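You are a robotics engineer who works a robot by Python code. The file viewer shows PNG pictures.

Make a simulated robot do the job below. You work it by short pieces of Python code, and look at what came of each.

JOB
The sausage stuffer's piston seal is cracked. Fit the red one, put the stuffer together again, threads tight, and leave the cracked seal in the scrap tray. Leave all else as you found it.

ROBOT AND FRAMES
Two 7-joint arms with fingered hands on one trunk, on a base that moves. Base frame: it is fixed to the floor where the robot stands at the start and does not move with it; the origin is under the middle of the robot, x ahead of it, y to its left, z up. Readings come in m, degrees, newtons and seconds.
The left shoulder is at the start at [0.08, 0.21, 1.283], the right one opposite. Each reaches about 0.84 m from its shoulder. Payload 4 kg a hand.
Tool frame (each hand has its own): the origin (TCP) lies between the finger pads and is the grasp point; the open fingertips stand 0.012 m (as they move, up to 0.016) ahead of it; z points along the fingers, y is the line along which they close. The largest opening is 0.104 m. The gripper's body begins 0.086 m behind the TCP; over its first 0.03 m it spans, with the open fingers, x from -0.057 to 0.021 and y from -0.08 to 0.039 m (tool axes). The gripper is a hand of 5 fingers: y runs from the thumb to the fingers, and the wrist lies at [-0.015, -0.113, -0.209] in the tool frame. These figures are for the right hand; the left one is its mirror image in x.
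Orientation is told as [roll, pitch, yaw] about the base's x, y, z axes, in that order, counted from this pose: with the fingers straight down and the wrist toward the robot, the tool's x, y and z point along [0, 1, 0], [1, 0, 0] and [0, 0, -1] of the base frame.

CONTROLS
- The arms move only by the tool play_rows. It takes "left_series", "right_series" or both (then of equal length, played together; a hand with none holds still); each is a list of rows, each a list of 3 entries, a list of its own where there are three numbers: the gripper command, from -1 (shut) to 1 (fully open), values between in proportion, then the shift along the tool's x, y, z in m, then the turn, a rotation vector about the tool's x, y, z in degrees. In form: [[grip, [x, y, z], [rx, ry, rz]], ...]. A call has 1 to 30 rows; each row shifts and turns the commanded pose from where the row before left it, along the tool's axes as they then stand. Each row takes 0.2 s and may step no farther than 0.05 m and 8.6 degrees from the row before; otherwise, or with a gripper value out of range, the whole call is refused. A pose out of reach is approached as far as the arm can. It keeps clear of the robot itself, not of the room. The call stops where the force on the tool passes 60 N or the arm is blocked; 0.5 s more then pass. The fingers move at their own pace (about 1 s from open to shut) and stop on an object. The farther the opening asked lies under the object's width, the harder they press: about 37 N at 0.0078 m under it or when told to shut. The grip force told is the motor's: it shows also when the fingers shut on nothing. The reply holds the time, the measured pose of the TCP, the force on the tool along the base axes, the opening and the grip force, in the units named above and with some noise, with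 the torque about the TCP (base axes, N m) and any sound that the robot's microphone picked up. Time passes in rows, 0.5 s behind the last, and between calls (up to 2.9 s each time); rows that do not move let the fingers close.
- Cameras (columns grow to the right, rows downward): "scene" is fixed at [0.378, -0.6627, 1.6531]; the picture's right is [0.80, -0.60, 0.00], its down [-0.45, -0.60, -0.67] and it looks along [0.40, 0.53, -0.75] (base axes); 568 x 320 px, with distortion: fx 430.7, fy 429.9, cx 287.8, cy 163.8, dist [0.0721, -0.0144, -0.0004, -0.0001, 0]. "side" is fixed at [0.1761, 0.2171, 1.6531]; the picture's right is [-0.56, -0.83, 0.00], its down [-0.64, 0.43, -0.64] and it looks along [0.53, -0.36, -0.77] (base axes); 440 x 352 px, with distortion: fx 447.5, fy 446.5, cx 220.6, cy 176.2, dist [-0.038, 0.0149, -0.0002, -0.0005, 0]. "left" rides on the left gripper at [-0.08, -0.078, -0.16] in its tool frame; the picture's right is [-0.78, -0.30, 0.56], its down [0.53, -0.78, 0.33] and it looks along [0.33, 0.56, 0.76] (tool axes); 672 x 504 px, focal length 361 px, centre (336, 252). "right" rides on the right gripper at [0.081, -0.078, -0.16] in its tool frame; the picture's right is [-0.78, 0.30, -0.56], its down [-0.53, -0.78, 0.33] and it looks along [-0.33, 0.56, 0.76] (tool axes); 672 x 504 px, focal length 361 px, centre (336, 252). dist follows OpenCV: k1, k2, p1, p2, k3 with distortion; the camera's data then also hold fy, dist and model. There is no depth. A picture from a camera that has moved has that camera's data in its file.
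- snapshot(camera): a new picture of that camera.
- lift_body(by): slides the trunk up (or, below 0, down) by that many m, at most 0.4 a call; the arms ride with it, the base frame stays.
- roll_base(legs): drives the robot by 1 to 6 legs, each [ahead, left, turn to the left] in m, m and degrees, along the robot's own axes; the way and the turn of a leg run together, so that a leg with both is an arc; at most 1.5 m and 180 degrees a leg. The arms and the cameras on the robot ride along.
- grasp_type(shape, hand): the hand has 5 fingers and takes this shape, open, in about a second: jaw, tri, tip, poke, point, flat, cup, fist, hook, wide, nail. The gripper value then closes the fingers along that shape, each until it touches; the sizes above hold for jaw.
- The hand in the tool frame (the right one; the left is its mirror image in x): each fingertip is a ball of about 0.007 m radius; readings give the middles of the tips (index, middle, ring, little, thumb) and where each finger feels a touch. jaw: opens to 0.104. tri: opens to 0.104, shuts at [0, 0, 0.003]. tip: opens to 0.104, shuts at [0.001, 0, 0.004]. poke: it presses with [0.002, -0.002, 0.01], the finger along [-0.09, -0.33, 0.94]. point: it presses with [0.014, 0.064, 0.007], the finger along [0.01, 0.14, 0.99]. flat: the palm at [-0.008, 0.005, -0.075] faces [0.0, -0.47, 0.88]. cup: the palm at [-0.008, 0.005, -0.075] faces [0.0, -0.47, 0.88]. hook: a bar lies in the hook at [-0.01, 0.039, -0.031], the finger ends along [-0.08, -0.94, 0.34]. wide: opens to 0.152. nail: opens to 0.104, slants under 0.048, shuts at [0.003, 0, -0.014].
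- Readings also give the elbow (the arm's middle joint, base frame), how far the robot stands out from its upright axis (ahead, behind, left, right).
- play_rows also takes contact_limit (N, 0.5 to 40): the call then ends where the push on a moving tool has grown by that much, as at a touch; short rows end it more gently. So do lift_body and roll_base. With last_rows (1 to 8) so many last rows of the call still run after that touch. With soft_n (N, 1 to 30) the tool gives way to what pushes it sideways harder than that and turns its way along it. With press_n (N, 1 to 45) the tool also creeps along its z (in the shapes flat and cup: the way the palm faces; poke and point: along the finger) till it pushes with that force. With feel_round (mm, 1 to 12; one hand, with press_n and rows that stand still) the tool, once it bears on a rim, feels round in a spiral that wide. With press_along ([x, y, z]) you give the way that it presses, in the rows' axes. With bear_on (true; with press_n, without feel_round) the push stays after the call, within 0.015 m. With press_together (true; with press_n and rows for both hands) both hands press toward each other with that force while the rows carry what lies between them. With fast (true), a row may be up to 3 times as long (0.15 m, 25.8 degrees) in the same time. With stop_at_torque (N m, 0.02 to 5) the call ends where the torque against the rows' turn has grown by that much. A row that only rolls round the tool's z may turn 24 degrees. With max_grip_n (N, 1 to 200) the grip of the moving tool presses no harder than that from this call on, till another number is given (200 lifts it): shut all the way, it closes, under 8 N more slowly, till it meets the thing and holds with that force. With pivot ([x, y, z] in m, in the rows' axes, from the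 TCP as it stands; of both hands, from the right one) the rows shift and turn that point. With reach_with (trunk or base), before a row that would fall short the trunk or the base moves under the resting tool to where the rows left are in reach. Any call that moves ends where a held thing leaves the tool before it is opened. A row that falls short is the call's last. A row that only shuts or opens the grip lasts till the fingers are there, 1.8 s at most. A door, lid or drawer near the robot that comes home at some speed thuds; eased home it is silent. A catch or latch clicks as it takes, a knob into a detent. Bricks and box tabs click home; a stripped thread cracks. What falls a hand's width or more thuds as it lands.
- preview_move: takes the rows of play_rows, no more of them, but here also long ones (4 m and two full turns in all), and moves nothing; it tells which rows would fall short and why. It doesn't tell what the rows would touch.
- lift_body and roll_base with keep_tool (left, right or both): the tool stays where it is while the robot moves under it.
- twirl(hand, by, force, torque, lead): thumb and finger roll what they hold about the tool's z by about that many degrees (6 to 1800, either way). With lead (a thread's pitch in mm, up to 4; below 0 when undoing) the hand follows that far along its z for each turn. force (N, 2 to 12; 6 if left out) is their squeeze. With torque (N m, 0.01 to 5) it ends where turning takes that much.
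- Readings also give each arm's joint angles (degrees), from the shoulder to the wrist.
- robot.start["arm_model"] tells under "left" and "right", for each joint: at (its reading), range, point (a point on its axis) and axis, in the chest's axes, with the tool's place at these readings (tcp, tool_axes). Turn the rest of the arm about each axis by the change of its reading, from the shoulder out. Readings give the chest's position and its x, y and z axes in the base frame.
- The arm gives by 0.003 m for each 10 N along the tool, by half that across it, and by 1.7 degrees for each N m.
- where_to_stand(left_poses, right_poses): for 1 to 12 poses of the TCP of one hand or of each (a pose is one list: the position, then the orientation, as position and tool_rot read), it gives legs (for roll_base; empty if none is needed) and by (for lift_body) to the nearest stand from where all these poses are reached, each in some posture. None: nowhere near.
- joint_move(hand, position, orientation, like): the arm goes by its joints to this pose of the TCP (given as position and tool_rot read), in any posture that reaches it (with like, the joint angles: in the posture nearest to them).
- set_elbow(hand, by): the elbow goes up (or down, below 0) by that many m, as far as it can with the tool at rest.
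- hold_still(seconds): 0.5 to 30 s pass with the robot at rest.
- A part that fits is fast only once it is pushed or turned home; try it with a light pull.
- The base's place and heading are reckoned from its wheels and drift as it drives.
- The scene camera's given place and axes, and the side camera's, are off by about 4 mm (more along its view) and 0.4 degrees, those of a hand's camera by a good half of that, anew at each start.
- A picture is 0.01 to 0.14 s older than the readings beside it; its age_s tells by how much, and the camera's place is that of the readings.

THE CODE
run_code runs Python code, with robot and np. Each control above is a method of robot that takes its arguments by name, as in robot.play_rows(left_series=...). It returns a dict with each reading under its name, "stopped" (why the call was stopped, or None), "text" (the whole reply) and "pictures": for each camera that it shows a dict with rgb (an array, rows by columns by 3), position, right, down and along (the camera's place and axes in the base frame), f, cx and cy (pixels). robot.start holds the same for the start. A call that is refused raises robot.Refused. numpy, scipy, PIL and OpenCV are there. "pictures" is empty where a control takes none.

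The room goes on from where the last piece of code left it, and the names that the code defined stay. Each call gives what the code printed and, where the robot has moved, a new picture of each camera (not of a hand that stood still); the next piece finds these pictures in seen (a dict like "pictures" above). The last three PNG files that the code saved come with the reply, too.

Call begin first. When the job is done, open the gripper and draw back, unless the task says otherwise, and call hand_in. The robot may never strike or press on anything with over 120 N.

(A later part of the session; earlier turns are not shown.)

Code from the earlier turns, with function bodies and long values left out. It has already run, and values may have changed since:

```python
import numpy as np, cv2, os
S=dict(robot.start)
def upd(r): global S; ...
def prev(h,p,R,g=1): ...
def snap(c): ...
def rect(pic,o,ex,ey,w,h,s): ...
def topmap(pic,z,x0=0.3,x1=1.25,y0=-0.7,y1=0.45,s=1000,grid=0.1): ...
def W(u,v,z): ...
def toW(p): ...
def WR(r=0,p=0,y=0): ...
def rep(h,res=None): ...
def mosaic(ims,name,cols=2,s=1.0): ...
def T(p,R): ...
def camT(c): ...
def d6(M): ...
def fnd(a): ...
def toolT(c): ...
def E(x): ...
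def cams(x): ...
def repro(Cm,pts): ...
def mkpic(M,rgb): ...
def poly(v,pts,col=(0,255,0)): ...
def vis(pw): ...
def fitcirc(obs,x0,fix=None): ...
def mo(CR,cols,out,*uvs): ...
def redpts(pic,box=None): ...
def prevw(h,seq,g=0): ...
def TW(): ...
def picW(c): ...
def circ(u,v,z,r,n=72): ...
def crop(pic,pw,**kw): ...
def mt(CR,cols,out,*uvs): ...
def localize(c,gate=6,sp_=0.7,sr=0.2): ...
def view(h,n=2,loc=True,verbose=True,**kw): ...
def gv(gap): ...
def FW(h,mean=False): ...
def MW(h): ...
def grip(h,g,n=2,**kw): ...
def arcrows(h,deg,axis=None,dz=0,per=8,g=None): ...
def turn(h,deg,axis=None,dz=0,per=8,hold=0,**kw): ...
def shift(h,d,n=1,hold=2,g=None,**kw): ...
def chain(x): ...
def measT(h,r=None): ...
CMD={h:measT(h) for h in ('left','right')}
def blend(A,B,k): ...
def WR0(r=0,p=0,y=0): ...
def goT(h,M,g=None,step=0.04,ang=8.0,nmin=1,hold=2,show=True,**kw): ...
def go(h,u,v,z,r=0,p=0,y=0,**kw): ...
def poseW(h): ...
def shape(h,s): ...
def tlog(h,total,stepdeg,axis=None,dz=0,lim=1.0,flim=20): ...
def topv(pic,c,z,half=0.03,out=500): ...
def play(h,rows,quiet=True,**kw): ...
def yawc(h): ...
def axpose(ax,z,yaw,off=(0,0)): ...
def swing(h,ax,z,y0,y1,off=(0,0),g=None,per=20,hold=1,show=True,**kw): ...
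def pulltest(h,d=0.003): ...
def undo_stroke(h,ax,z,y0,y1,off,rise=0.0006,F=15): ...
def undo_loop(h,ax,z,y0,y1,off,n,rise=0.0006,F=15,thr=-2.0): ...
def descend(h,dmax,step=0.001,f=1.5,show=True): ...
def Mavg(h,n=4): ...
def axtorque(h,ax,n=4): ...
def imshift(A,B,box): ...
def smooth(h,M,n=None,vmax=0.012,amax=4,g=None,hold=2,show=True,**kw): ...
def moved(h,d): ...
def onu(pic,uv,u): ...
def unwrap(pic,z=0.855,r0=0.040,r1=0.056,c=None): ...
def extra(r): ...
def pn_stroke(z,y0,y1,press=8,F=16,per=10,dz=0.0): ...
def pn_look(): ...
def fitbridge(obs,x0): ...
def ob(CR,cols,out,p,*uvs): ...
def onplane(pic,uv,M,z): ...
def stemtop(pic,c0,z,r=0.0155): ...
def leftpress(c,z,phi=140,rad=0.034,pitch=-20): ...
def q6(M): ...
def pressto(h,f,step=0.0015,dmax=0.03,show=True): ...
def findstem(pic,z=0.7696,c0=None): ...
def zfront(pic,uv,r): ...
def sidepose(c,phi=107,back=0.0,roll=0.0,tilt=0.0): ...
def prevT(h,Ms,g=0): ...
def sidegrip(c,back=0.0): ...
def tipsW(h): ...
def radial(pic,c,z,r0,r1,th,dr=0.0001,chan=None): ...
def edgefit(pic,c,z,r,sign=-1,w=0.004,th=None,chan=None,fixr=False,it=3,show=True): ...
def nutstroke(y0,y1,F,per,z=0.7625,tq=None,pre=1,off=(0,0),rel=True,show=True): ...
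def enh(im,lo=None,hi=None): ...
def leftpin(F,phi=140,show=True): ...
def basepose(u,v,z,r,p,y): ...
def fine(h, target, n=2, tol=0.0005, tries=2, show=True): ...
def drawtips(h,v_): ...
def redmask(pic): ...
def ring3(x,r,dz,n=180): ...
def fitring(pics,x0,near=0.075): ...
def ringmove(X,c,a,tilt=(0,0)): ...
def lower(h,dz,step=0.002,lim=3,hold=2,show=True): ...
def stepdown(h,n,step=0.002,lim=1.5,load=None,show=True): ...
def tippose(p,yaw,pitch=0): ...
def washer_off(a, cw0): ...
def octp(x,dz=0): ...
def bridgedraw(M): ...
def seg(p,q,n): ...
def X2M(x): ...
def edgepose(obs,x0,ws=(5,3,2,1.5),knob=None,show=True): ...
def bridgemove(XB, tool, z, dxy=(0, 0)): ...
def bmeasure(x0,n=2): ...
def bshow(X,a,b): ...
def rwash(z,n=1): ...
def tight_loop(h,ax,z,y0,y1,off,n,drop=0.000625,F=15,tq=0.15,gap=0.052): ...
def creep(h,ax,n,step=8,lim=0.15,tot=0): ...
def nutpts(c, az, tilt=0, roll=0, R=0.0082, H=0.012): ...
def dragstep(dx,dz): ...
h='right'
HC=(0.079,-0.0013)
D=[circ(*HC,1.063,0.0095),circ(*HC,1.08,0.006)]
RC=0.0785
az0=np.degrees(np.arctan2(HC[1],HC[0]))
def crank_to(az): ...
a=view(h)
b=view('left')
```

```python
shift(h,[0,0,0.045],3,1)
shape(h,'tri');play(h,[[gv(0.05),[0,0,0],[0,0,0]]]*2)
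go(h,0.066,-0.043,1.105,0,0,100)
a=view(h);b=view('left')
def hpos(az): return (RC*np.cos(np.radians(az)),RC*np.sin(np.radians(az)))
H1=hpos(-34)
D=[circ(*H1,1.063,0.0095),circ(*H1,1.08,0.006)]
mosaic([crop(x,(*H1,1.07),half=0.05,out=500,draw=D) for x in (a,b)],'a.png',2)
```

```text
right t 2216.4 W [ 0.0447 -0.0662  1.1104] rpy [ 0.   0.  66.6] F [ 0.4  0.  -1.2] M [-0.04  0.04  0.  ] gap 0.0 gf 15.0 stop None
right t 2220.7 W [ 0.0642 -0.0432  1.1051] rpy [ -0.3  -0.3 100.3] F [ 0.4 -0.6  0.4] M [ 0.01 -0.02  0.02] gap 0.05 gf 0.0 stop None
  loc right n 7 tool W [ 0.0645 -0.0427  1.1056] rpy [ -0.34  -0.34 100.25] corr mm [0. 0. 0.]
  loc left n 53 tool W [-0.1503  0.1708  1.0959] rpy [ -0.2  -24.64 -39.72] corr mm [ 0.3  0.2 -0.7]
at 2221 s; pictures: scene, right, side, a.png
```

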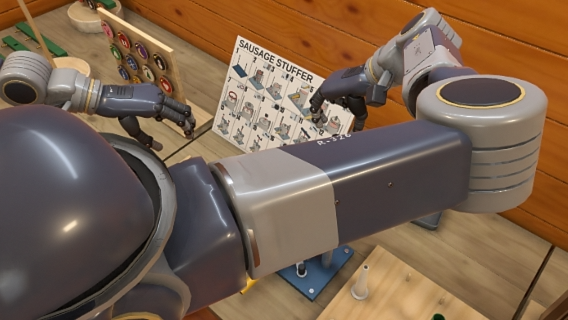

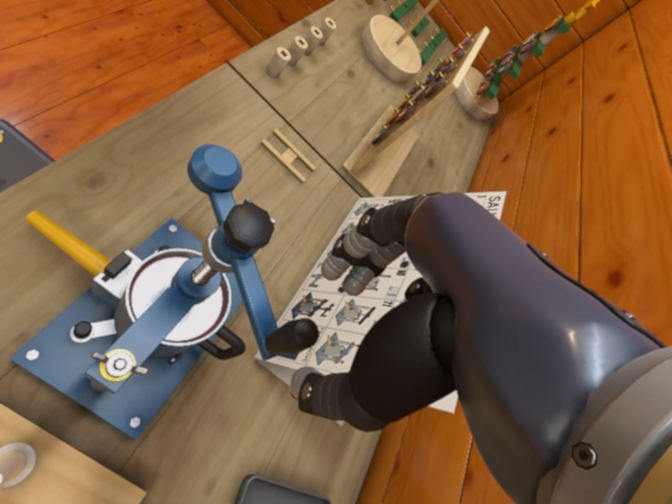

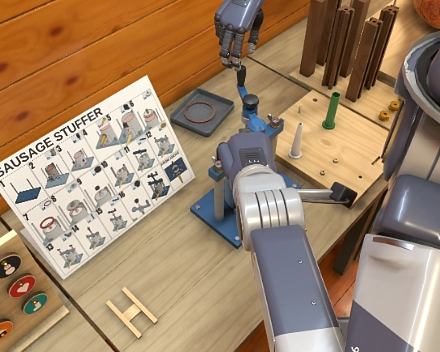

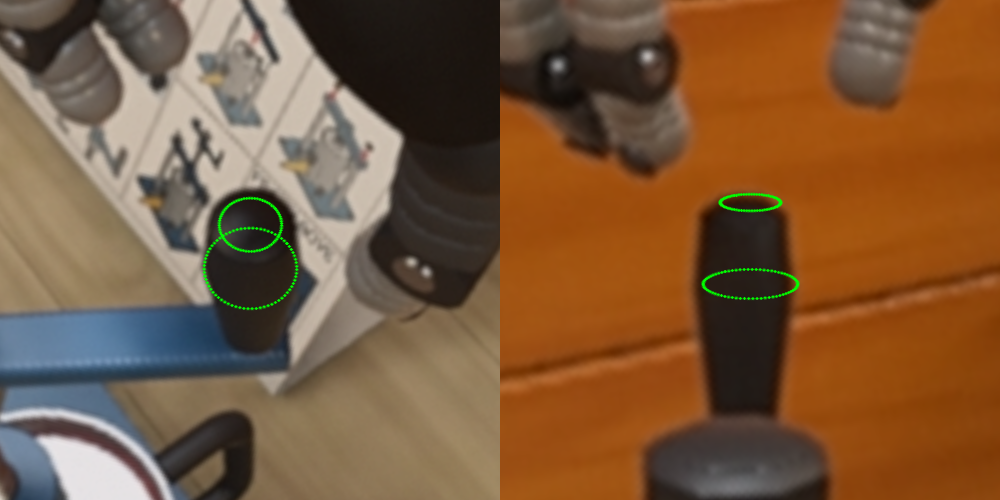

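```python
RC=0.079;az0=-33
M=axpose(hpos(az0),1.065,100,(0.0005,0));goT(h,M,step=0.012)
grip(h,-1,3,max_grip_n=15)
def crank_to(az):
    M=axpose(hpos(az),1.065+(az-az0)/90*0.0008,100+(az-az0),(0.0005,0))
    r=goT(h,M,step=0.005,hold=3,show=False)
    F=FW(h,True);p=measT(h)[:3,3];a_=np.arctan2(p[1],p[0]);tv=np.array([-np.sin(a_),np.cos(a_),0]);rv=np.array([np.cos(a_),np.sin(a_),0])
    print('cmd az',round(az,1),'meas az',round(np.degrees(a_),1),'r',round(np.hypot(*p[:2]),4),'Ft',round(F@tv,1),'Fr',round(F@rv,1),'Fz',round(F[2],1),'Mz',MW(h)[2].round(2),'gap',S[h+'_finger_gap'],[l for l in r['text'].split('\n') if 'heard' in l] or '',r['stopped'] or '')
    return F@tv,F@rv,r
for az in [-40,-48,-56,-64,-72,-80,-85]:
    ft_,fr_,r=crank_to(az)
    if ft_>6 or abs(fr_)>5 or r['stopped']: break
a=view(h);b=view('left')
mosaic([crop(x,(0,0,1.0),half=0.14,out=500) for x in (a,b)],'a.png',2)
```

```text
right t 2222.2 W [ 0.0651 -0.0426  1.0639] rpy [ -0.3  -0.3 100.2] F [-0.9 -0.6  0.2] M [0. 0. 0.] gap 0.05 gf 0.1 stop None
right t 2224.5 W [ 0.067  -0.0443  1.0641] rpy [ -0.1  -0.2 100.2] F [ 1.  -0.3  0.4] M [0.02 0.02 0.03] gap 0.0139 gf 11.8 stop None
   >> right_touch: [[0.0059, 0.0103, 0.0031], [-0.0054, 0.0069, 0.0027], -, -, [0.0007, -0.0091, 0.002]]
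cmd az -40 meas az -40.3 r 0.0789 Ft 0.4 Fr 0.2 Fz -0.2 Mz 0.01 gap 0.0121  
cmd az -48 meas az -48.6 r 0.0801 Ft 0.2 Fr -0.6 Fz 0.2 Mz 0.04 gap 0.0121  
cmd az -56 meas az -55.4 r 0.0786 Ft 0.1 Fr -0.3 Fz -0.2 Mz 0.08 gap 0.0121  
cmd az -64 meas az -64.2 r 0.0795 Ft -0.6 Fr -1.4 Fz 0.2 Mz 0.04 gap 0.0123  
cmd az -72 meas az -72.1 r 0.0809 Ft -0.2 Fr -1.9 Fz 0.1 Mz 0.0 gap 0.0124  
cmd az -80 meas az -81.2 r 0.08 Ft 0.5 Fr 0.0 Fz 0.1 Mz 0.0 gap 0.0124  
cmd az -85 meas az -85.5 r 0.0798 Ft 0.2 Fr -0.1 Fz 0.1 Mz 0.0 gap 0.0124  
  loc right n 162 tool W [ 0.0067 -0.0791  1.0654] rpy [ 0.19 -0.17 48.  ] corr mm [-0.3  0.3  0.2]
  loc left n 49 tool W [-0.1499  0.1708  1.0955] rpy [ -0.2  -24.65 -39.7 ] corr mm [ 0.1  0.  -0.3]
at 2236 s; pictures: scene, right, side, a.png
```

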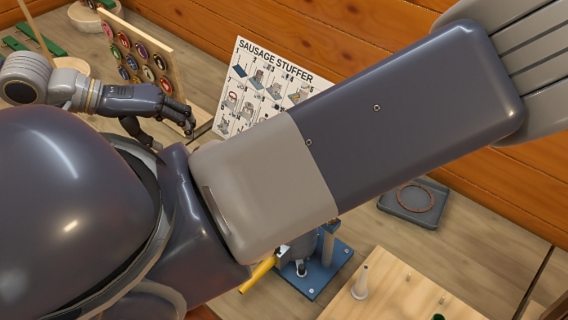

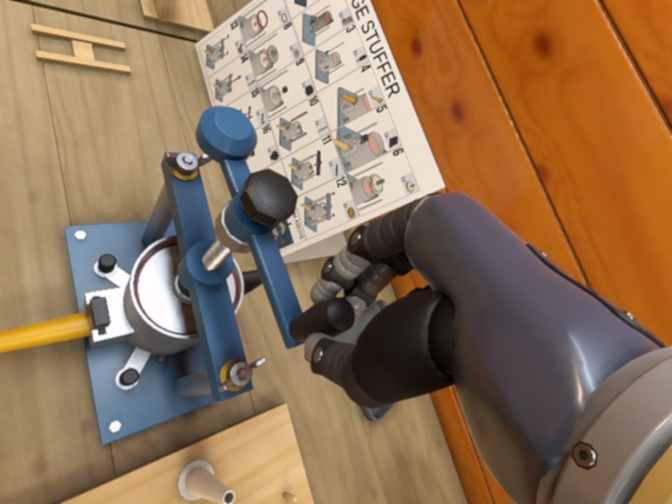

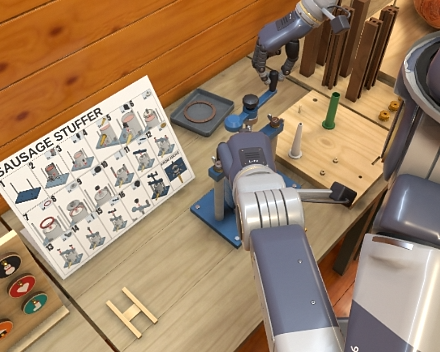

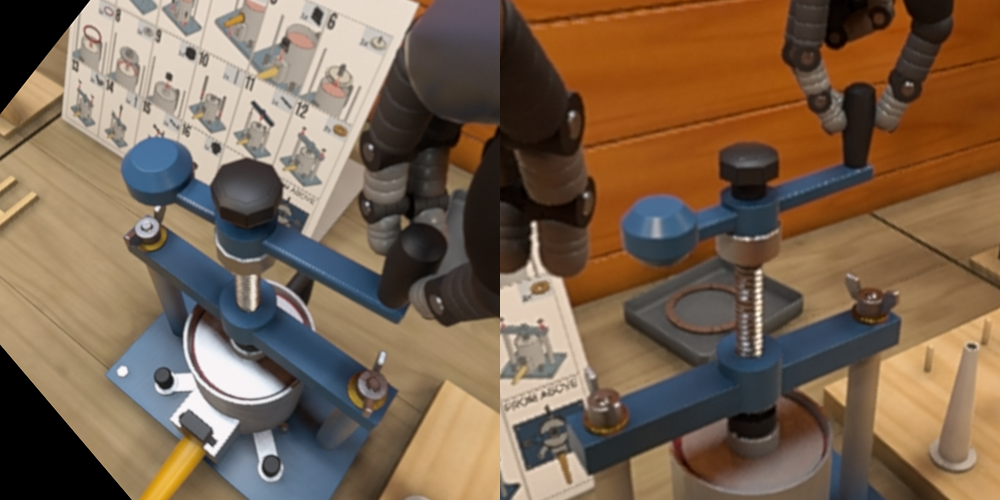

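```python
for az in [-88,-91,-94,-97,-100,-103]:
    ft_,fr_,r=crank_to(az)
    print('    axT',axtorque(h,(0,0),4)[0].round(3))
    if ft_>4 or abs(fr_)>5 or r['stopped']: break
a=view(h);b=view('left')
mosaic([crop(x,(0,0,1.0),half=0.14,out=500) for x in (a,b)]+[crop(b,(0,0,0.87),half=0.05,out=500)],'a.png',3)
```

```text
cmd az -88 meas az -86.0 r 0.0793 Ft 0.8 Fr -0.1 Fz 0.4 Mz 0.01 gap 0.0122  
    axT 0.092
   (rebased by [-4.   5.3 -0.2 -0.2  0.2 -5.2] )
cmd az -91 meas az -85.9 r 0.079 Ft 0.5 Fr -1.7 Fz 0.0 Mz 0.02 gap 0.0129  
    axT 0.066
cmd az -94 meas az -85.9 r 0.0789 Ft 0.8 Fr -2.0 Fz -0.1 Mz 0.03 gap 0.0131  
    axT 0.049
   (rebased by [ -8.7  12.1  -0.3  -0.2   0.1 -11. ] )
cmd az -97 meas az -85.9 r 0.0789 Ft 0.5 Fr -1.2 Fz -0.0 Mz 0.05 gap 0.0131  
    axT 0.055
cmd az -100 meas az -86.0 r 0.079 Ft 0.4 Fr -1.7 Fz -0.3 Mz 0.0 gap 0.0116  
    axT 0.024
   (rebased by [-12.7  19.2  -0.5  -0.1   0.1 -17. ] )
cmd az -103 meas az -86.0 r 0.079 Ft 0.7 Fr -1.8 Fz 0.0 Mz -0.03 gap 0.0116  
    axT 0.049
  loc right n 161 tool W [ 0.0061 -0.0787  1.0661] rpy [ 0.2   0.02 47.02] corr mm [0.2 0.5 0.5]
  loc left n 46 tool W [-0.1499  0.1716  1.0954] rpy [ -0.2  -24.66 -39.73] corr mm [ 0.   0.3 -0.3]
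at 2250 s; pictures: scene, side, a.png
```

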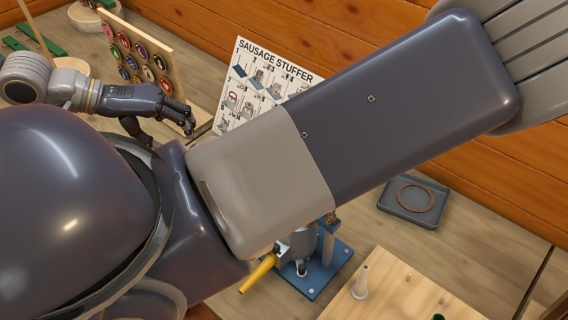

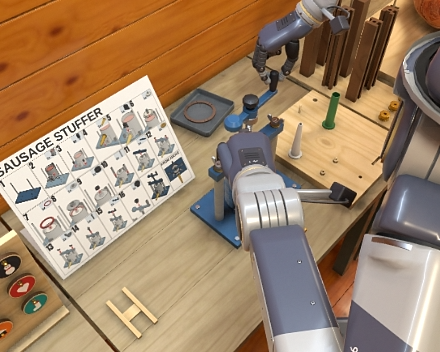

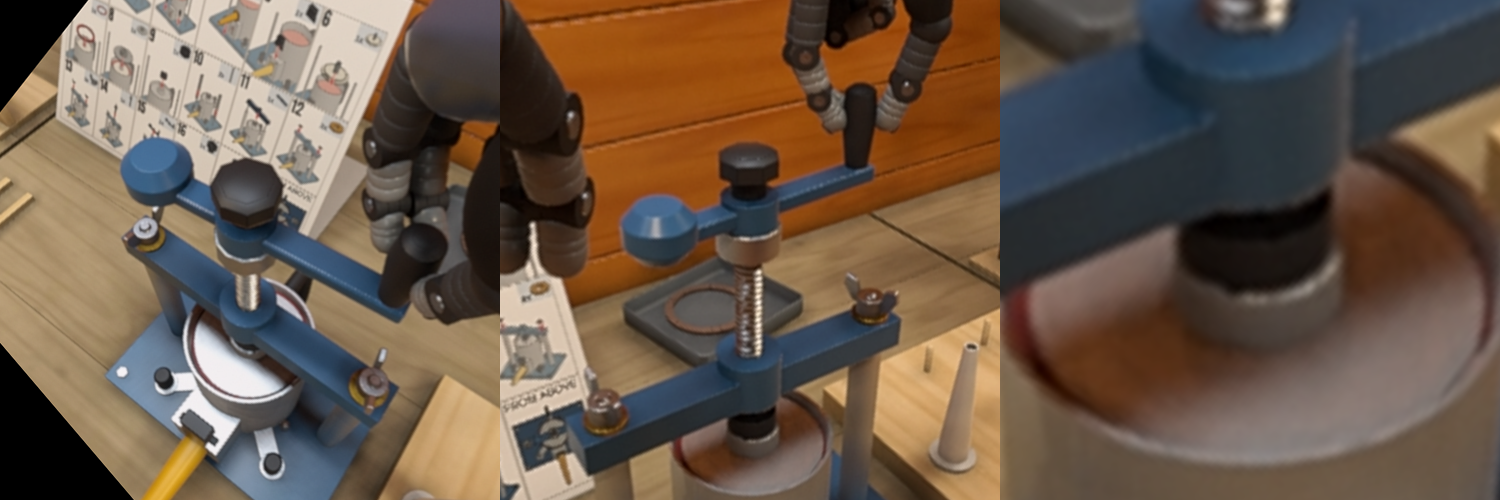

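```python
print(S['text']);CMD[h]=measT(h)
play(h,[[gv(0.05),[0,0,0],[0,0,0]]]*2)
prevw(h,[(0.006,-0.079,1.11,0,0,60),(0.006,-0.079,1.11,0,0,110),(0.006,-0.079,1.065,0,0,110),(-0.027,-0.074,1.065,0,0,85),(-0.05,-0.06,1.065,0,0,70)])
prevw(h,[(0.006,-0.079,1.065,0,0,110),(-0.027,-0.074,1.065,0,0,85),(-0.05,-0.06,1.065,0,0,70)])
```

```text
time_s: 2250.1
left_position: [0.5395, -0.0803, 1.0951]
left_tool_rot: [-0.2, -24.6, -27.7]
left_wrist_force: [0.6, 0.9, -0.1]
left_mean force: [0.21, 0.24, -0.24]
left_moment: [0.01, 0.02, 0.0]
left_finger_gap: 0.0509
left_gripper_force: 0.0
left_shape: tri
left_fingertips: [[-0.0082, 0.0333, 0.0045], [0.0088, 0.0328, 0.0044], [0.0259, -0.0071, -0.0553], [0.0373, -0.0082, -0.0629], [0.0007, -0.0337, 0.0028]]
left_joint angles: [107.0, 63.8, -134.6, 130.1, 42.3, -16.9, -1.8]
left_elbow: [0.1141, 0.1693, 1.2845]
right_position: [0.7432, -0.2926, 1.0649]
right_tool_rot: [0.1, -0.1, 59.0]
right_wrist_force: [-0.3, 1.4, 0.6]
right_mean force: [-0.23, 1.96, -0.07]
right_moment: [-0.03, 0.03, 0.01]
right_finger_gap: 0.0116
right_gripper_force: 15.0
right_shape: tri
right_fingertips: [[0.0068, 0.0138, 0.0041], [-0.0087, 0.0097, 0.0038], [-0.0252, -0.0034, -0.0658], [-0.0372, -0.0046, -0.0707], [-0.0009, -0.0147, 0.0025]]
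right_touch: [[0.0058, 0.0101, 0.0028], [-0.0058, 0.007, 0.0032], -, -, [0.0009, -0.0093, 0.0027]]
right_joint angles: [27.5, 108.7, -143.1, 94.9, -38.7, 1.5, 152.1]
right_elbow: [0.6173, -0.5616, 1.5161]
trunk travel left (down, up): [-0.779, 0.061]
robot x, y, heading: [0.2268, -0.2854, 11.8]
stands out: [0.564, 0.27, 0.547, 0.422]
chest position: [0.2317, -0.2871, 1.4039]
chest axes: [[0.9783, 0.2071, -0.0023], [-0.2071, 0.9783, -0.0007], [0.0022, 0.0011, 1.0]]
[1, 2, 3, 4, 5] every row is in reach
right fingertips at the last pose, as now bent (base frame): [[0.681, -0.253, 1.06], [0.699, -0.256, 1.06], [0.709, -0.296, 1.12], [0.721, -0.299, 1.126], [0.68, -0.32, 1.061]]
[2, 3, 4] every row is in reach
right fingertips at the last pose, as now bent (base frame): [[0.681, -0.253, 1.06], [0.699, -0.255, 1.06], [0.709, -0.296, 1.12], [0.721, -0.299, 1.126], [0.681, -0.32, 1.061]]
at 2252 s; pictures: scene, right, side
```

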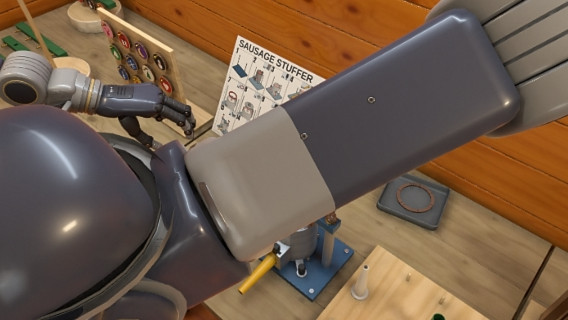

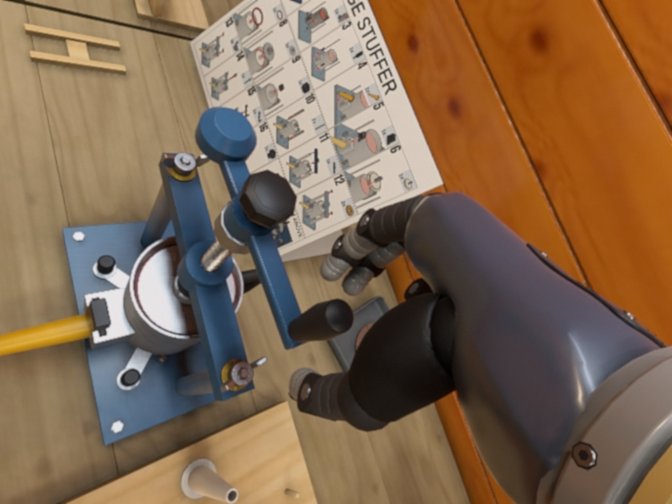

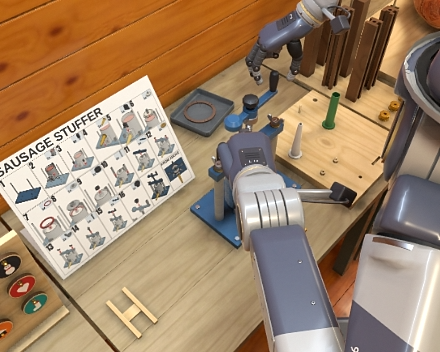

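```python
go(h,0.006,-0.079,1.11,0,0,55,step=0.015,show=False)
go(h,0.006,-0.079,1.11,0,0,110,ang=6)
print(S['right_joint angles'],S['right_elbow'])
a=view(h);b=view('left')
H1=hpos(-86)
D=[circ(*H1,1.063,0.0095),circ(*H1,1.08,0.006)]
mosaic([crop(x,(*H1,1.07),half=0.05,out=500,draw=D) for x in (a,b)],'a.png',2)
prevw(h,[(0.006,-0.079,1.065,0,0,110),(-0.027,-0.074,1.065,0,0,85),(-0.05,-0.06,1.065,0,0,70)])
```

```text
(rebased by [ 0.4 -0.5 44.1 -0.2  0.1  8. ] )
right t 2254.7 W [ 0.0063 -0.0796  1.1098] rpy [  0.4   0.1 109.7] F [ 0.7 -0.7  1. ] M [-0.02 -0.02  0.01] gap 0.0497 gf 0.2 stop None
[32.0, 91.0, -109.4, 66.4, -42.1, 68.6, 89.7] [0.6244, -0.5989, 1.4127]
  loc right n 11 tool W [ 0.0064 -0.0795  1.1096] rpy [  0.38   0.12 109.71] corr mm [ 0.   0.2 -0. ]
  loc left n 44 tool W [-0.1498  0.1712  1.0954] rpy [ -0.2  -24.67 -39.73] corr mm [ 0.2  0.2 -0.4]
[1, 2, 3] every row is in reach
right fingertips at the last pose, as now bent (base frame): [[0.68, -0.253, 1.06], [0.698, -0.255, 1.06], [0.708, -0.296, 1.119], [0.72, -0.299, 1.126], [0.68, -0.319, 1.061]]
at 2255 s; pictures: scene, right, side, a.png
```

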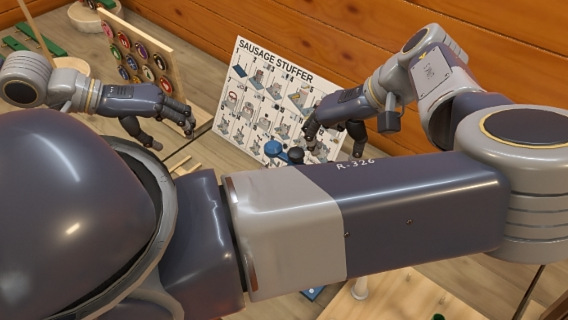

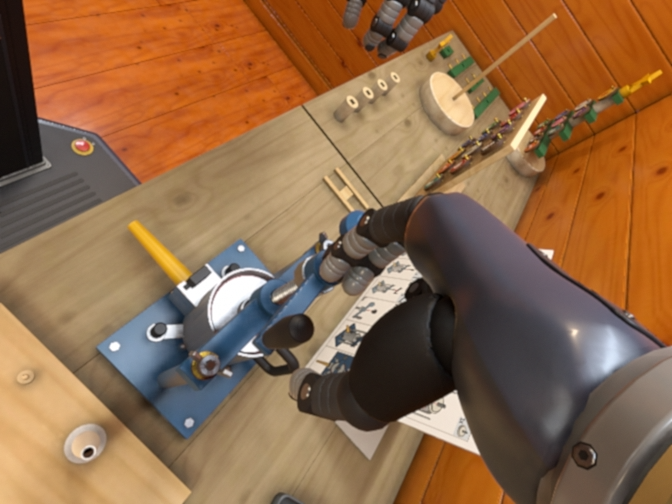

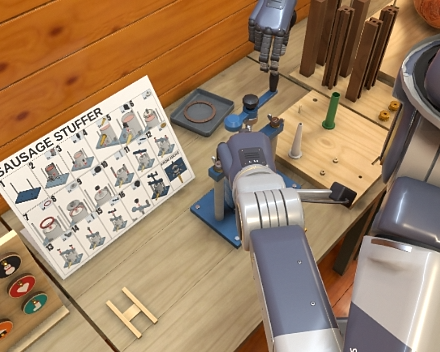

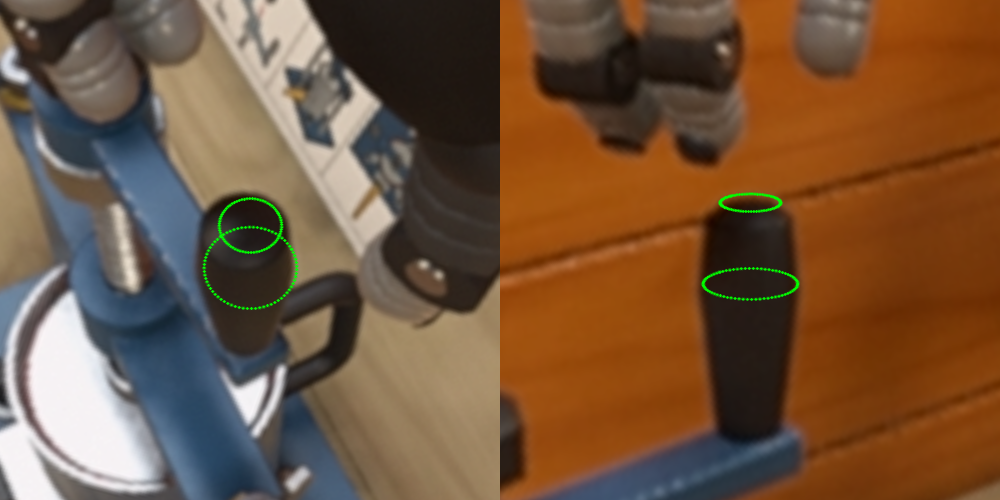

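```python
az0=-86
M=axpose(hpos(az0),1.065,110,(0.0005,0));goT(h,M,step=0.012)
grip(h,-1,3,max_grip_n=15)
def crank_to(az):
    M=axpose(hpos(az),1.065+(az-az0)/90*0.0008,110+(az-az0),(0.0005,0))
    r=goT(h,M,step=0.005,hold=3,show=False)
    F=FW(h,True);p=measT(h)[:3,3];a_=np.arctan2(p[1],p[0]);tv=np.array([-np.sin(a_),np.cos(a_),0]);rv=np.array([np.cos(a_),np.sin(a_),0])
    print('cmd az',round(az,1),'meas az',round(np.degrees(a_),1),'r',round(np.hypot(*p[:2]),4),'Ft',round(F@tv,1),'Fr',round(F@rv,1),'Fz',round(F[2],1),'Mz',MW(h)[2].round(2),'gap',S[h+'_finger_gap'],[l for l in r['text'].split('\n') if 'heard' in l or 'reach' in l] or '',r['stopped'] or '')
    return F@tv,F@rv,r
for az in [-88,-91,-94,-97,-100,-103,-106]:
    ft_,fr_,r=crank_to(az)
    if ft_>3.5 or abs(fr_)>5 or r['stopped']: break
a=view(h);b=view('left')
mosaic([crop(x,(0,0,1.0),half=0.14,out=500) for x in (a,b)],'a.png',2)
```

```text
right t 2256.1 W [ 0.0056 -0.0788  1.0651] rpy [  0.   -0.1 110.1] F [-0.4 -0.2 -0.3] M [-0.02  0.   -0.03] gap 0.0497 gf 0.1 stop None
right t 2258.5 W [ 0.0066 -0.0797  1.0638] rpy [  0.   -0.1 110.1] F [0.3 0.5 0.3] M [0.03 0.04 0.02] gap 0.0126 gf 15.1 stop None
   >> right_touch: [[0.0059, 0.0109, 0.0043], [-0.0062, 0.0082, 0.0032], -, -, [0.0002, -0.008, 0.0026]]
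cmd az -88 meas az -87.5 r 0.0803 Ft 0.9 Fr -1.5 Fz 0.3 Mz -0.02 gap 0.0124  
cmd az -91 meas az -90.0 r 0.0789 Ft 0.9 Fr -1.1 Fz 0.0 Mz 0.0 gap 0.0124  
cmd az -94 meas az -92.8 r 0.0791 Ft 0.2 Fr -1.1 Fz -0.2 Mz -0.05 gap 0.012  
cmd az -97 meas az -96.7 r 0.0791 Ft 0.4 Fr -1.2 Fz -0.0 Mz 0.0 gap 0.0119  
cmd az -100 meas az -99.7 r 0.0787 Ft 0.7 Fr -1.3 Fz -0.4 Mz -0.02 gap 0.0118  
cmd az -103 meas az -102.0 r 0.0801 Ft 0.5 Fr -0.5 Fz 0.1 Mz -0.02 gap 0.0118  
cmd az -106 meas az -104.8 r 0.0793 Ft 0.2 Fr -1.1 Fz -0.4 Mz -0.02 gap 0.0118  
  loc right n 26 tool W [-0.0206 -0.076   1.0646] rpy [ 0.16  0.09 89.84] corr mm [-0.2  0.  -0.1]
  loc left n 49 tool W [-0.1497  0.1711  1.0955] rpy [ -0.22 -24.63 -39.72] corr mm [ 0.2  0.3 -0.3]
at 2265 s; pictures: scene, right, side, a.png
```

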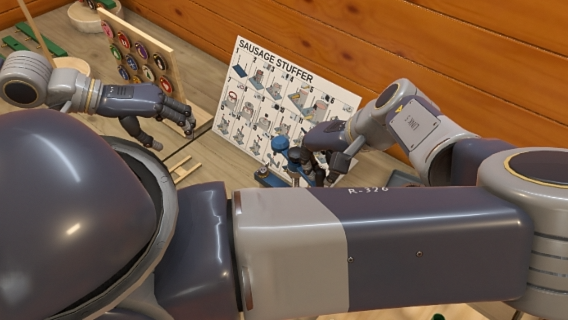

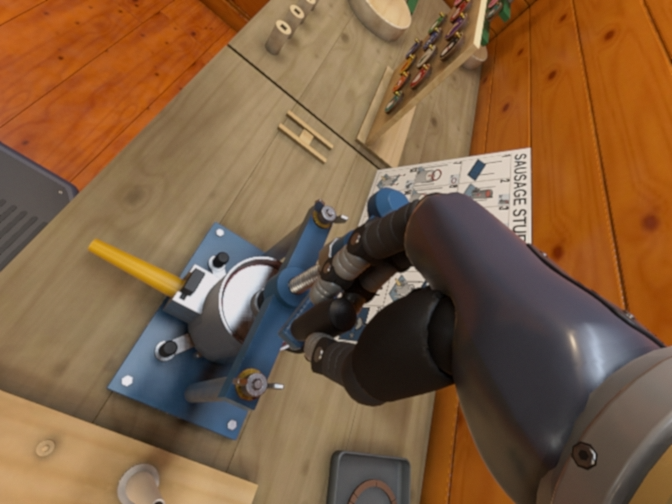

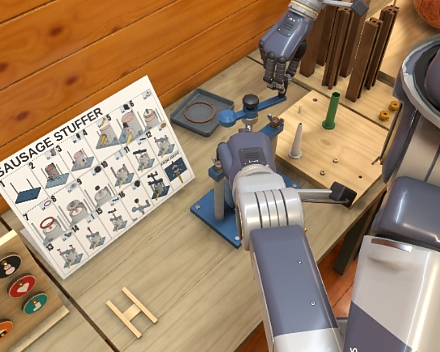

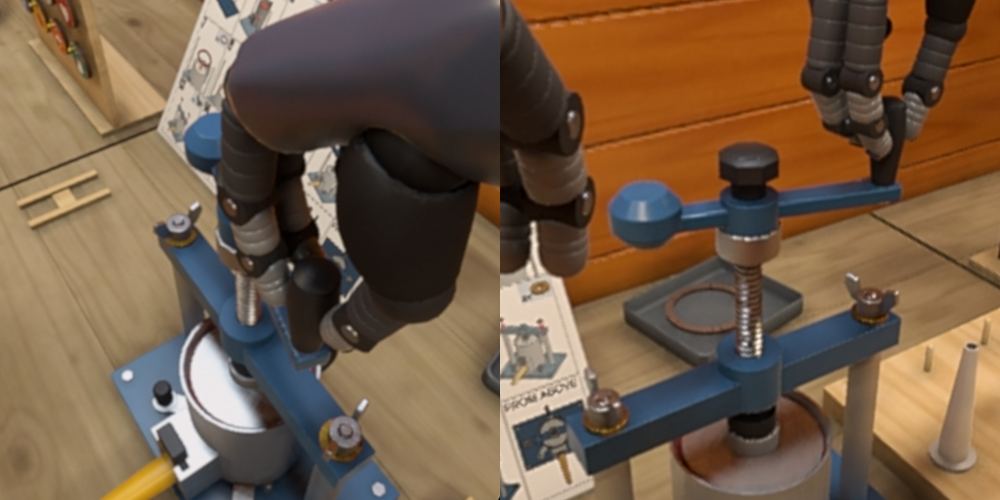

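```python
import glob,os
print(sorted(glob.glob('/workdir/runs/start0/*'))[:30],len(glob.glob('/workdir/runs/start0/*')))
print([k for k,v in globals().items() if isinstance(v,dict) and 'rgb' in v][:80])
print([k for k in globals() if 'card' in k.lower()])
s0=picW(robot.start['pictures']['side']);sc0=picW(robot.start['pictures']['scene'])
s=picW(snap('side'));sc=picW(snap('scene'))
mosaic([crop(x,(0,0,0.97),half=0.13,out=500) for x in (s0,s,sc0,sc)],'a.png',2)
```

```text
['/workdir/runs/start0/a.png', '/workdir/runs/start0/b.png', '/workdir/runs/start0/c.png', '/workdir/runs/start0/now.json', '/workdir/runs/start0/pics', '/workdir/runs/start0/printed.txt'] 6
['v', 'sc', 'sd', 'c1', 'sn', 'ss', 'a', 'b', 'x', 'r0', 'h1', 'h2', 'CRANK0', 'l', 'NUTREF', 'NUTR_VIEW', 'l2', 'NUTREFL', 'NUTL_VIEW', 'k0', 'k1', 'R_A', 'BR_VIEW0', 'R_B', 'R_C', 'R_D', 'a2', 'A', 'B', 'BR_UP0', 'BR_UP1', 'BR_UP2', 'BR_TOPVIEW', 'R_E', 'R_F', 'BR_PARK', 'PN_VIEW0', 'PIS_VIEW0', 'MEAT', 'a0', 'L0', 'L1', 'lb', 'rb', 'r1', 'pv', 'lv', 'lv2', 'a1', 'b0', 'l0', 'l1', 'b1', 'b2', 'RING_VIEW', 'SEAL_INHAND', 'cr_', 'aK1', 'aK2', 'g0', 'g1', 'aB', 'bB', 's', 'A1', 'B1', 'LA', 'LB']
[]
at 2265 s; pictures: a.png
```

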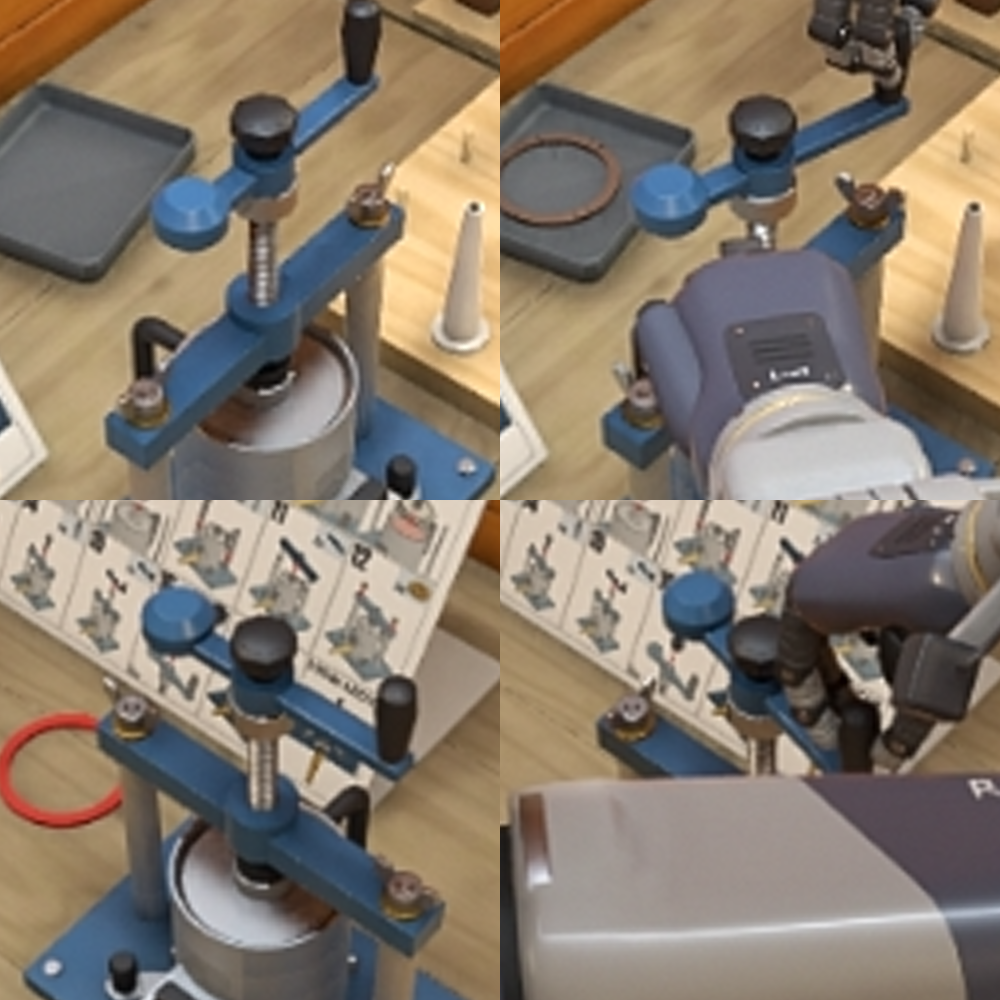

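```python
play('right',[[gv(0.045),[0,0,0],[0,0,0]]]*2)
prevw('left',[(-0.15,0.19,0.95,0,-25,-40),(-0.14,0.17,0.80,0,-30,-30)])
```

```text
[1, 2] left hand would fall short: row 2 (row 2: joint 1, 3 at its end (1 is at the shoulder); short by 0.151 m and 11.0 degrees; another posture of the arm reaches the last pose; with reach_with the robot looks for a place from which the rows are in reach)
left fingertips at the last pose, as now bent (base frame): [[0.577, -0.098, 0.814], [0.582, -0.082, 0.814], [0.526, -0.047, 0.845], [0.525, -0.034, 0.85], [0.524, -0.072, 0.781]]
at 2267 s; pictures: scene, right, side
```

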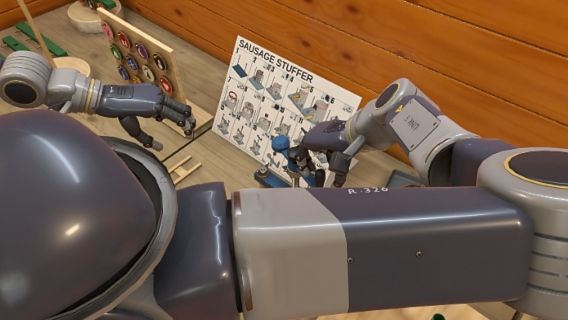

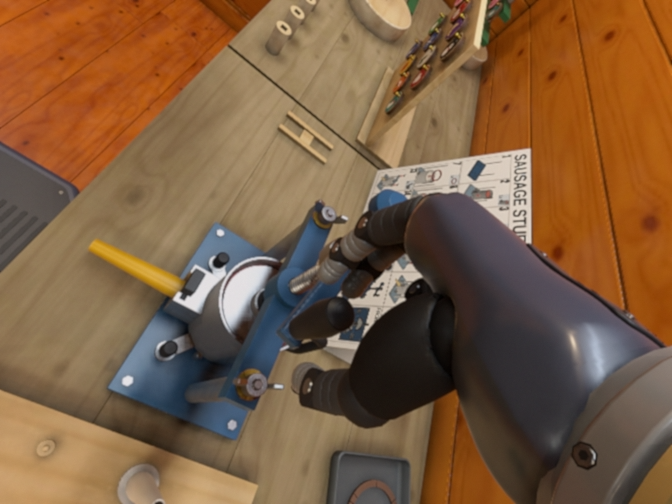

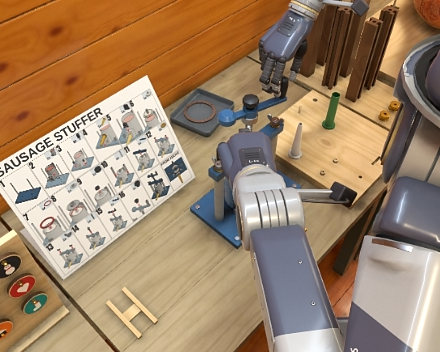

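```python
prevw('left',[(-0.10,0.24,1.03,0,-25,-20),(-0.02,0.27,0.98,0,-25,0)])
go('left',-0.10,0.24,1.03,0,-25,-20,hold=0,show=False);go('left',-0.02,0.27,0.98,0,-25,0)
r=upd(robot.set_elbow(hand='left',by=-0.3));CMD['left']=measT('left');print(S['left_elbow'],S['left_joint angles'])
b=view('left',n=4);CARDV=b
mosaic([crop(b,(0.17,0.12,0.80),half=0.16,out=1000)],'a.png',1)
```

```text
[1, 2] every row is in reach
left fingertips at the last pose, as now bent (base frame): [[0.679, 0.04, 0.991], [0.676, 0.057, 0.991], [0.612, 0.06, 1.028], [0.606, 0.071, 1.034], [0.618, 0.036, 0.964]]
left t 2269.5 W [-0.0204  0.2689  0.9802] rpy [  0.4 -25.1  -0.1] F [0.  0.1 0.2] M [-0.01 -0.05  0.02] gap 0.0509 gf 0.0 stop None
[0.1633, 0.0872, 1.1647] [106.1, 34.6, -130.4, 101.3, -24.9, -28.0, 59.0]
  loc left n 238 tool W [-0.02    0.2679  0.9799] rpy [  0.42 -25.16  -0.2 ] corr mm [ 0.6 -0.7 -0.4]
at 2271 s; pictures: scene, left, side, a.png
```

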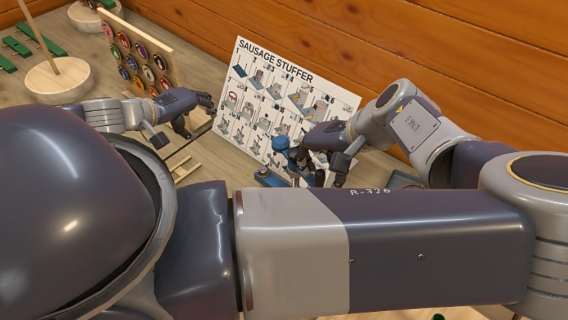

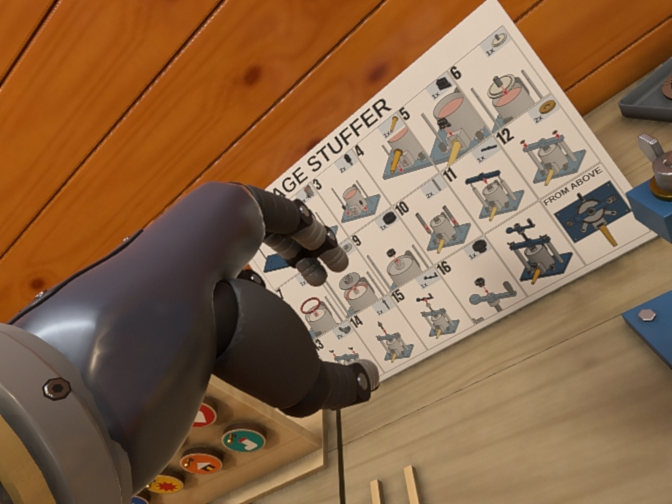

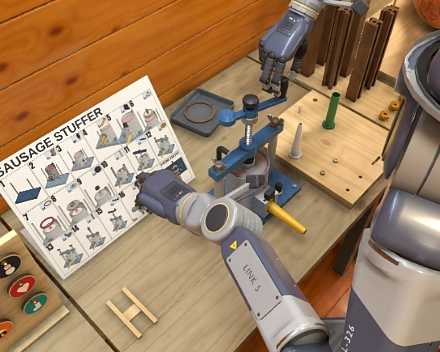

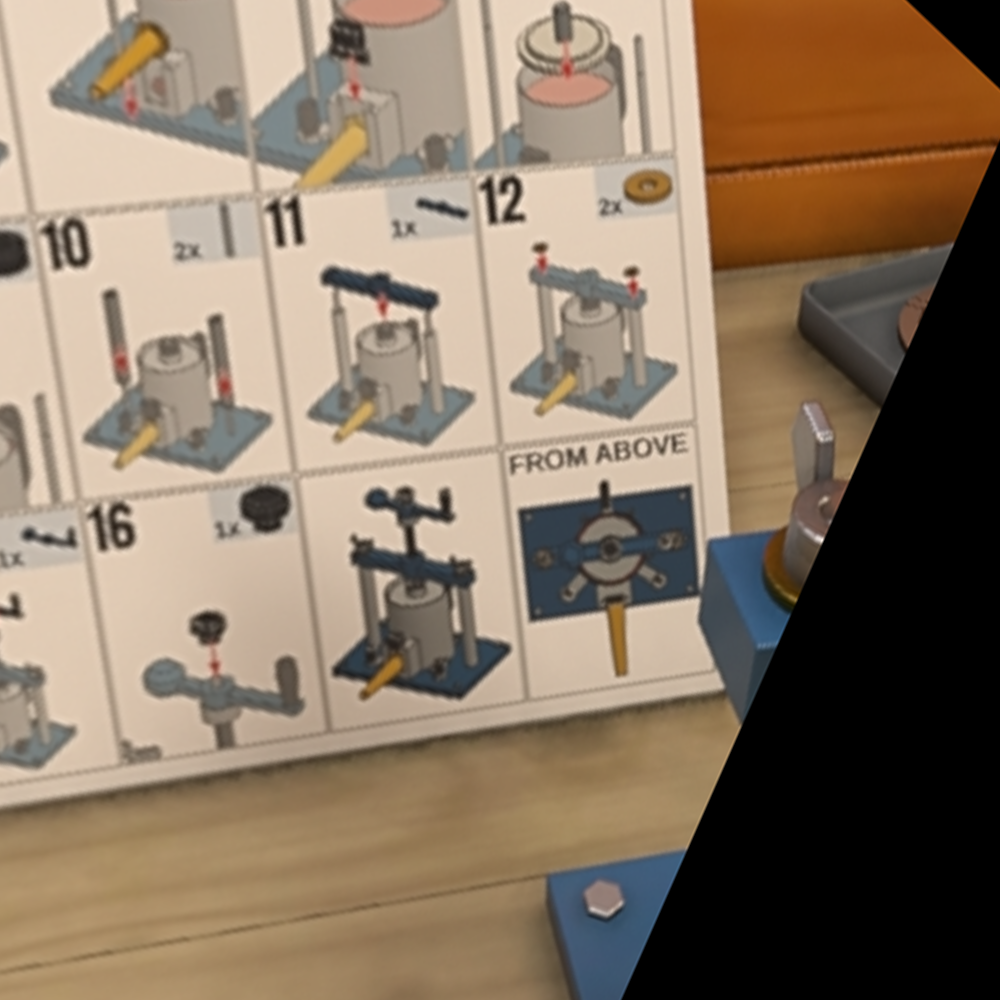

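```python
IM=[]
for k in ['CRANK0','h1','h2','r0','l','c1']:
    x=globals()[k];print(k,[kk for kk in x.keys()],np.round(x['position'],3),x.get('hand'))
for k in ['CRANK0','h1','h2','r0','l','c1']:
    x=globals()[k]
    try:
        xx=x if 'tool' in x else picW(x)
        IM.append(crop(xx,(0,0,0.98),half=0.11,out=450))
    except Exception as ex: print(k,ex)
mosaic(IM,'a.png',3)
print(len(os.listdir('/workdir/runs/start0/pics')),sorted(os.listdir('/workdir/runs/start0/pics'))[:12])
```

```text
CRANK0 ['position', 'right', 'down', 'along', 'f', 'cx', 'cy', 'rgb', 'tool', 'hand', 'read'] [-0.076  0.003  1.227] right
h1 ['position', 'right', 'down', 'along', 'f', 'cx', 'cy', 'rgb', 'tool', 'hand'] [0.508 0.061 1.033] left
h2 ['position', 'right', 'down', 'along', 'f', 'cx', 'cy', 'rgb', 'tool', 'hand'] [0.414 0.065 0.93 ] left
r0 ['position', 'right', 'down', 'along', 'f', 'cx', 'cy', 'rgb', 'tool', 'hand', 'read'] [-0.311  0.162  0.923] right
l ['position', 'right', 'down', 'along', 'f', 'cx', 'cy', 'rgb', 'tool', 'hand', 'read'] [-0.387  0.269  0.819] left
c1 ['position', 'right', 'down', 'along', 'f', 'cx', 'cy', 'age_s', 'rgb'] [0.615 0.12  1.027] None
3980 ['000_left.json', '000_left.png', '000_right.json', '000_right.png', '000_scene.json', '000_scene.png', '000_side.json', '000_side.png', '001_left.json', '001_left.png', '001_right.json', '001_right.png']
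at 2271 s; pictures: a.png
```

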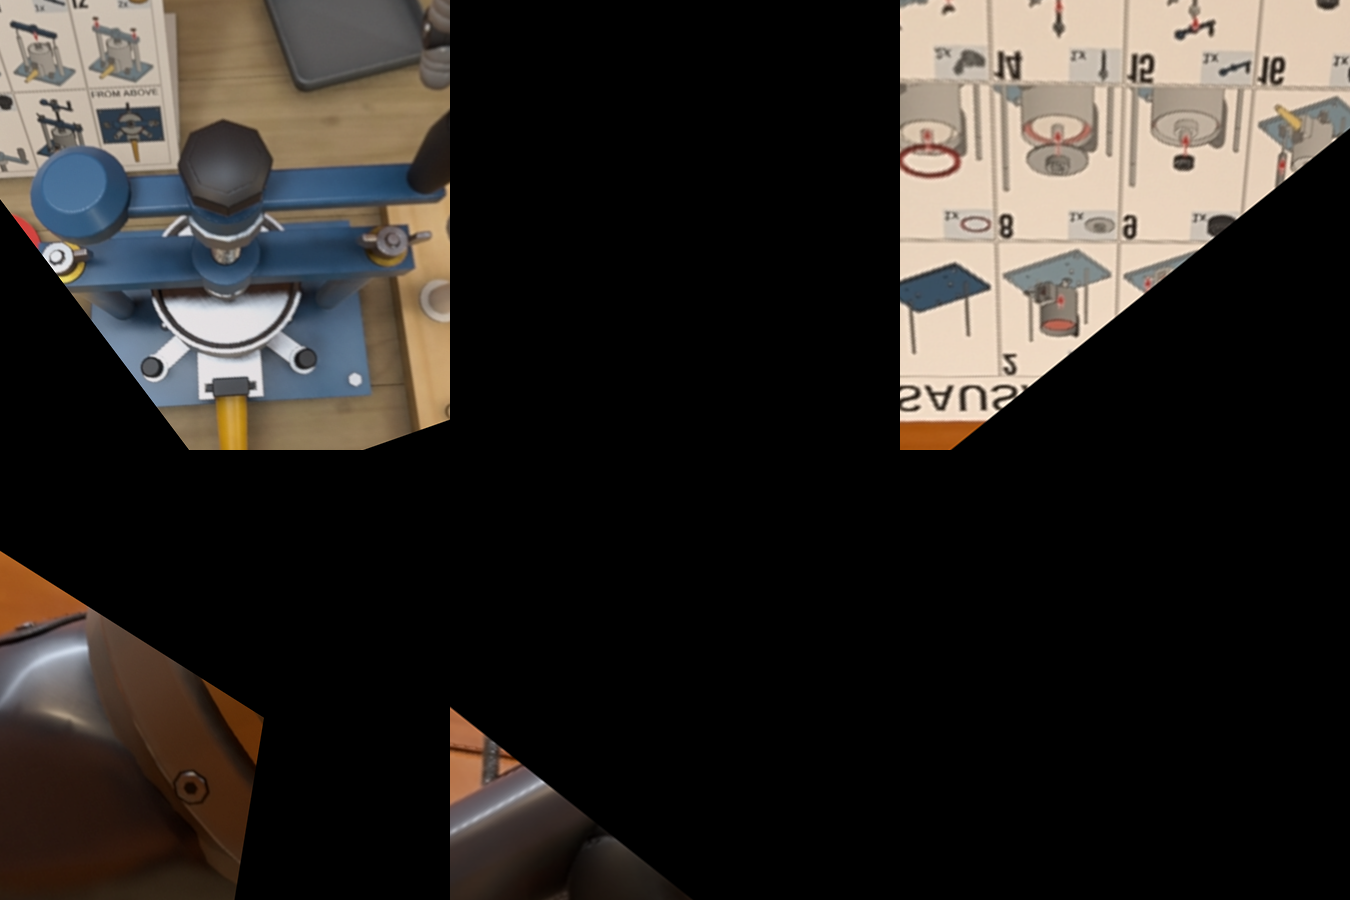

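```python
import json
from PIL import Image
PD='/workdir/runs/start0/pics/'
fs=sorted([f for f in os.listdir(PD) if f.endswith('.png')],key=lambda f:int(f.split('_')[0]))
print(fs[:5],fs[-5:]);print(open(PD+'001_left.json').read())
```

```text
['000_scene.png', '000_left.png', '000_right.png', '000_side.png', '001_scene.png'] ['3157_left.png', '3158_scene.png', '3158_left.png', '3158_right.png', '3158_side.png']
{"position": [0.4504, 0.0954, 1.1362], "right": [-0.2947, -0.7773, -0.556], "down": [-0.7779, 0.533, -0.3328], "along": [0.555, 0.3344, -0.7617], "f": 360.6, "cx": 336.0, "cy": 252.0, "age_s": 0.024}
at 2271 s; pictures: none, as the robot has not moved
```

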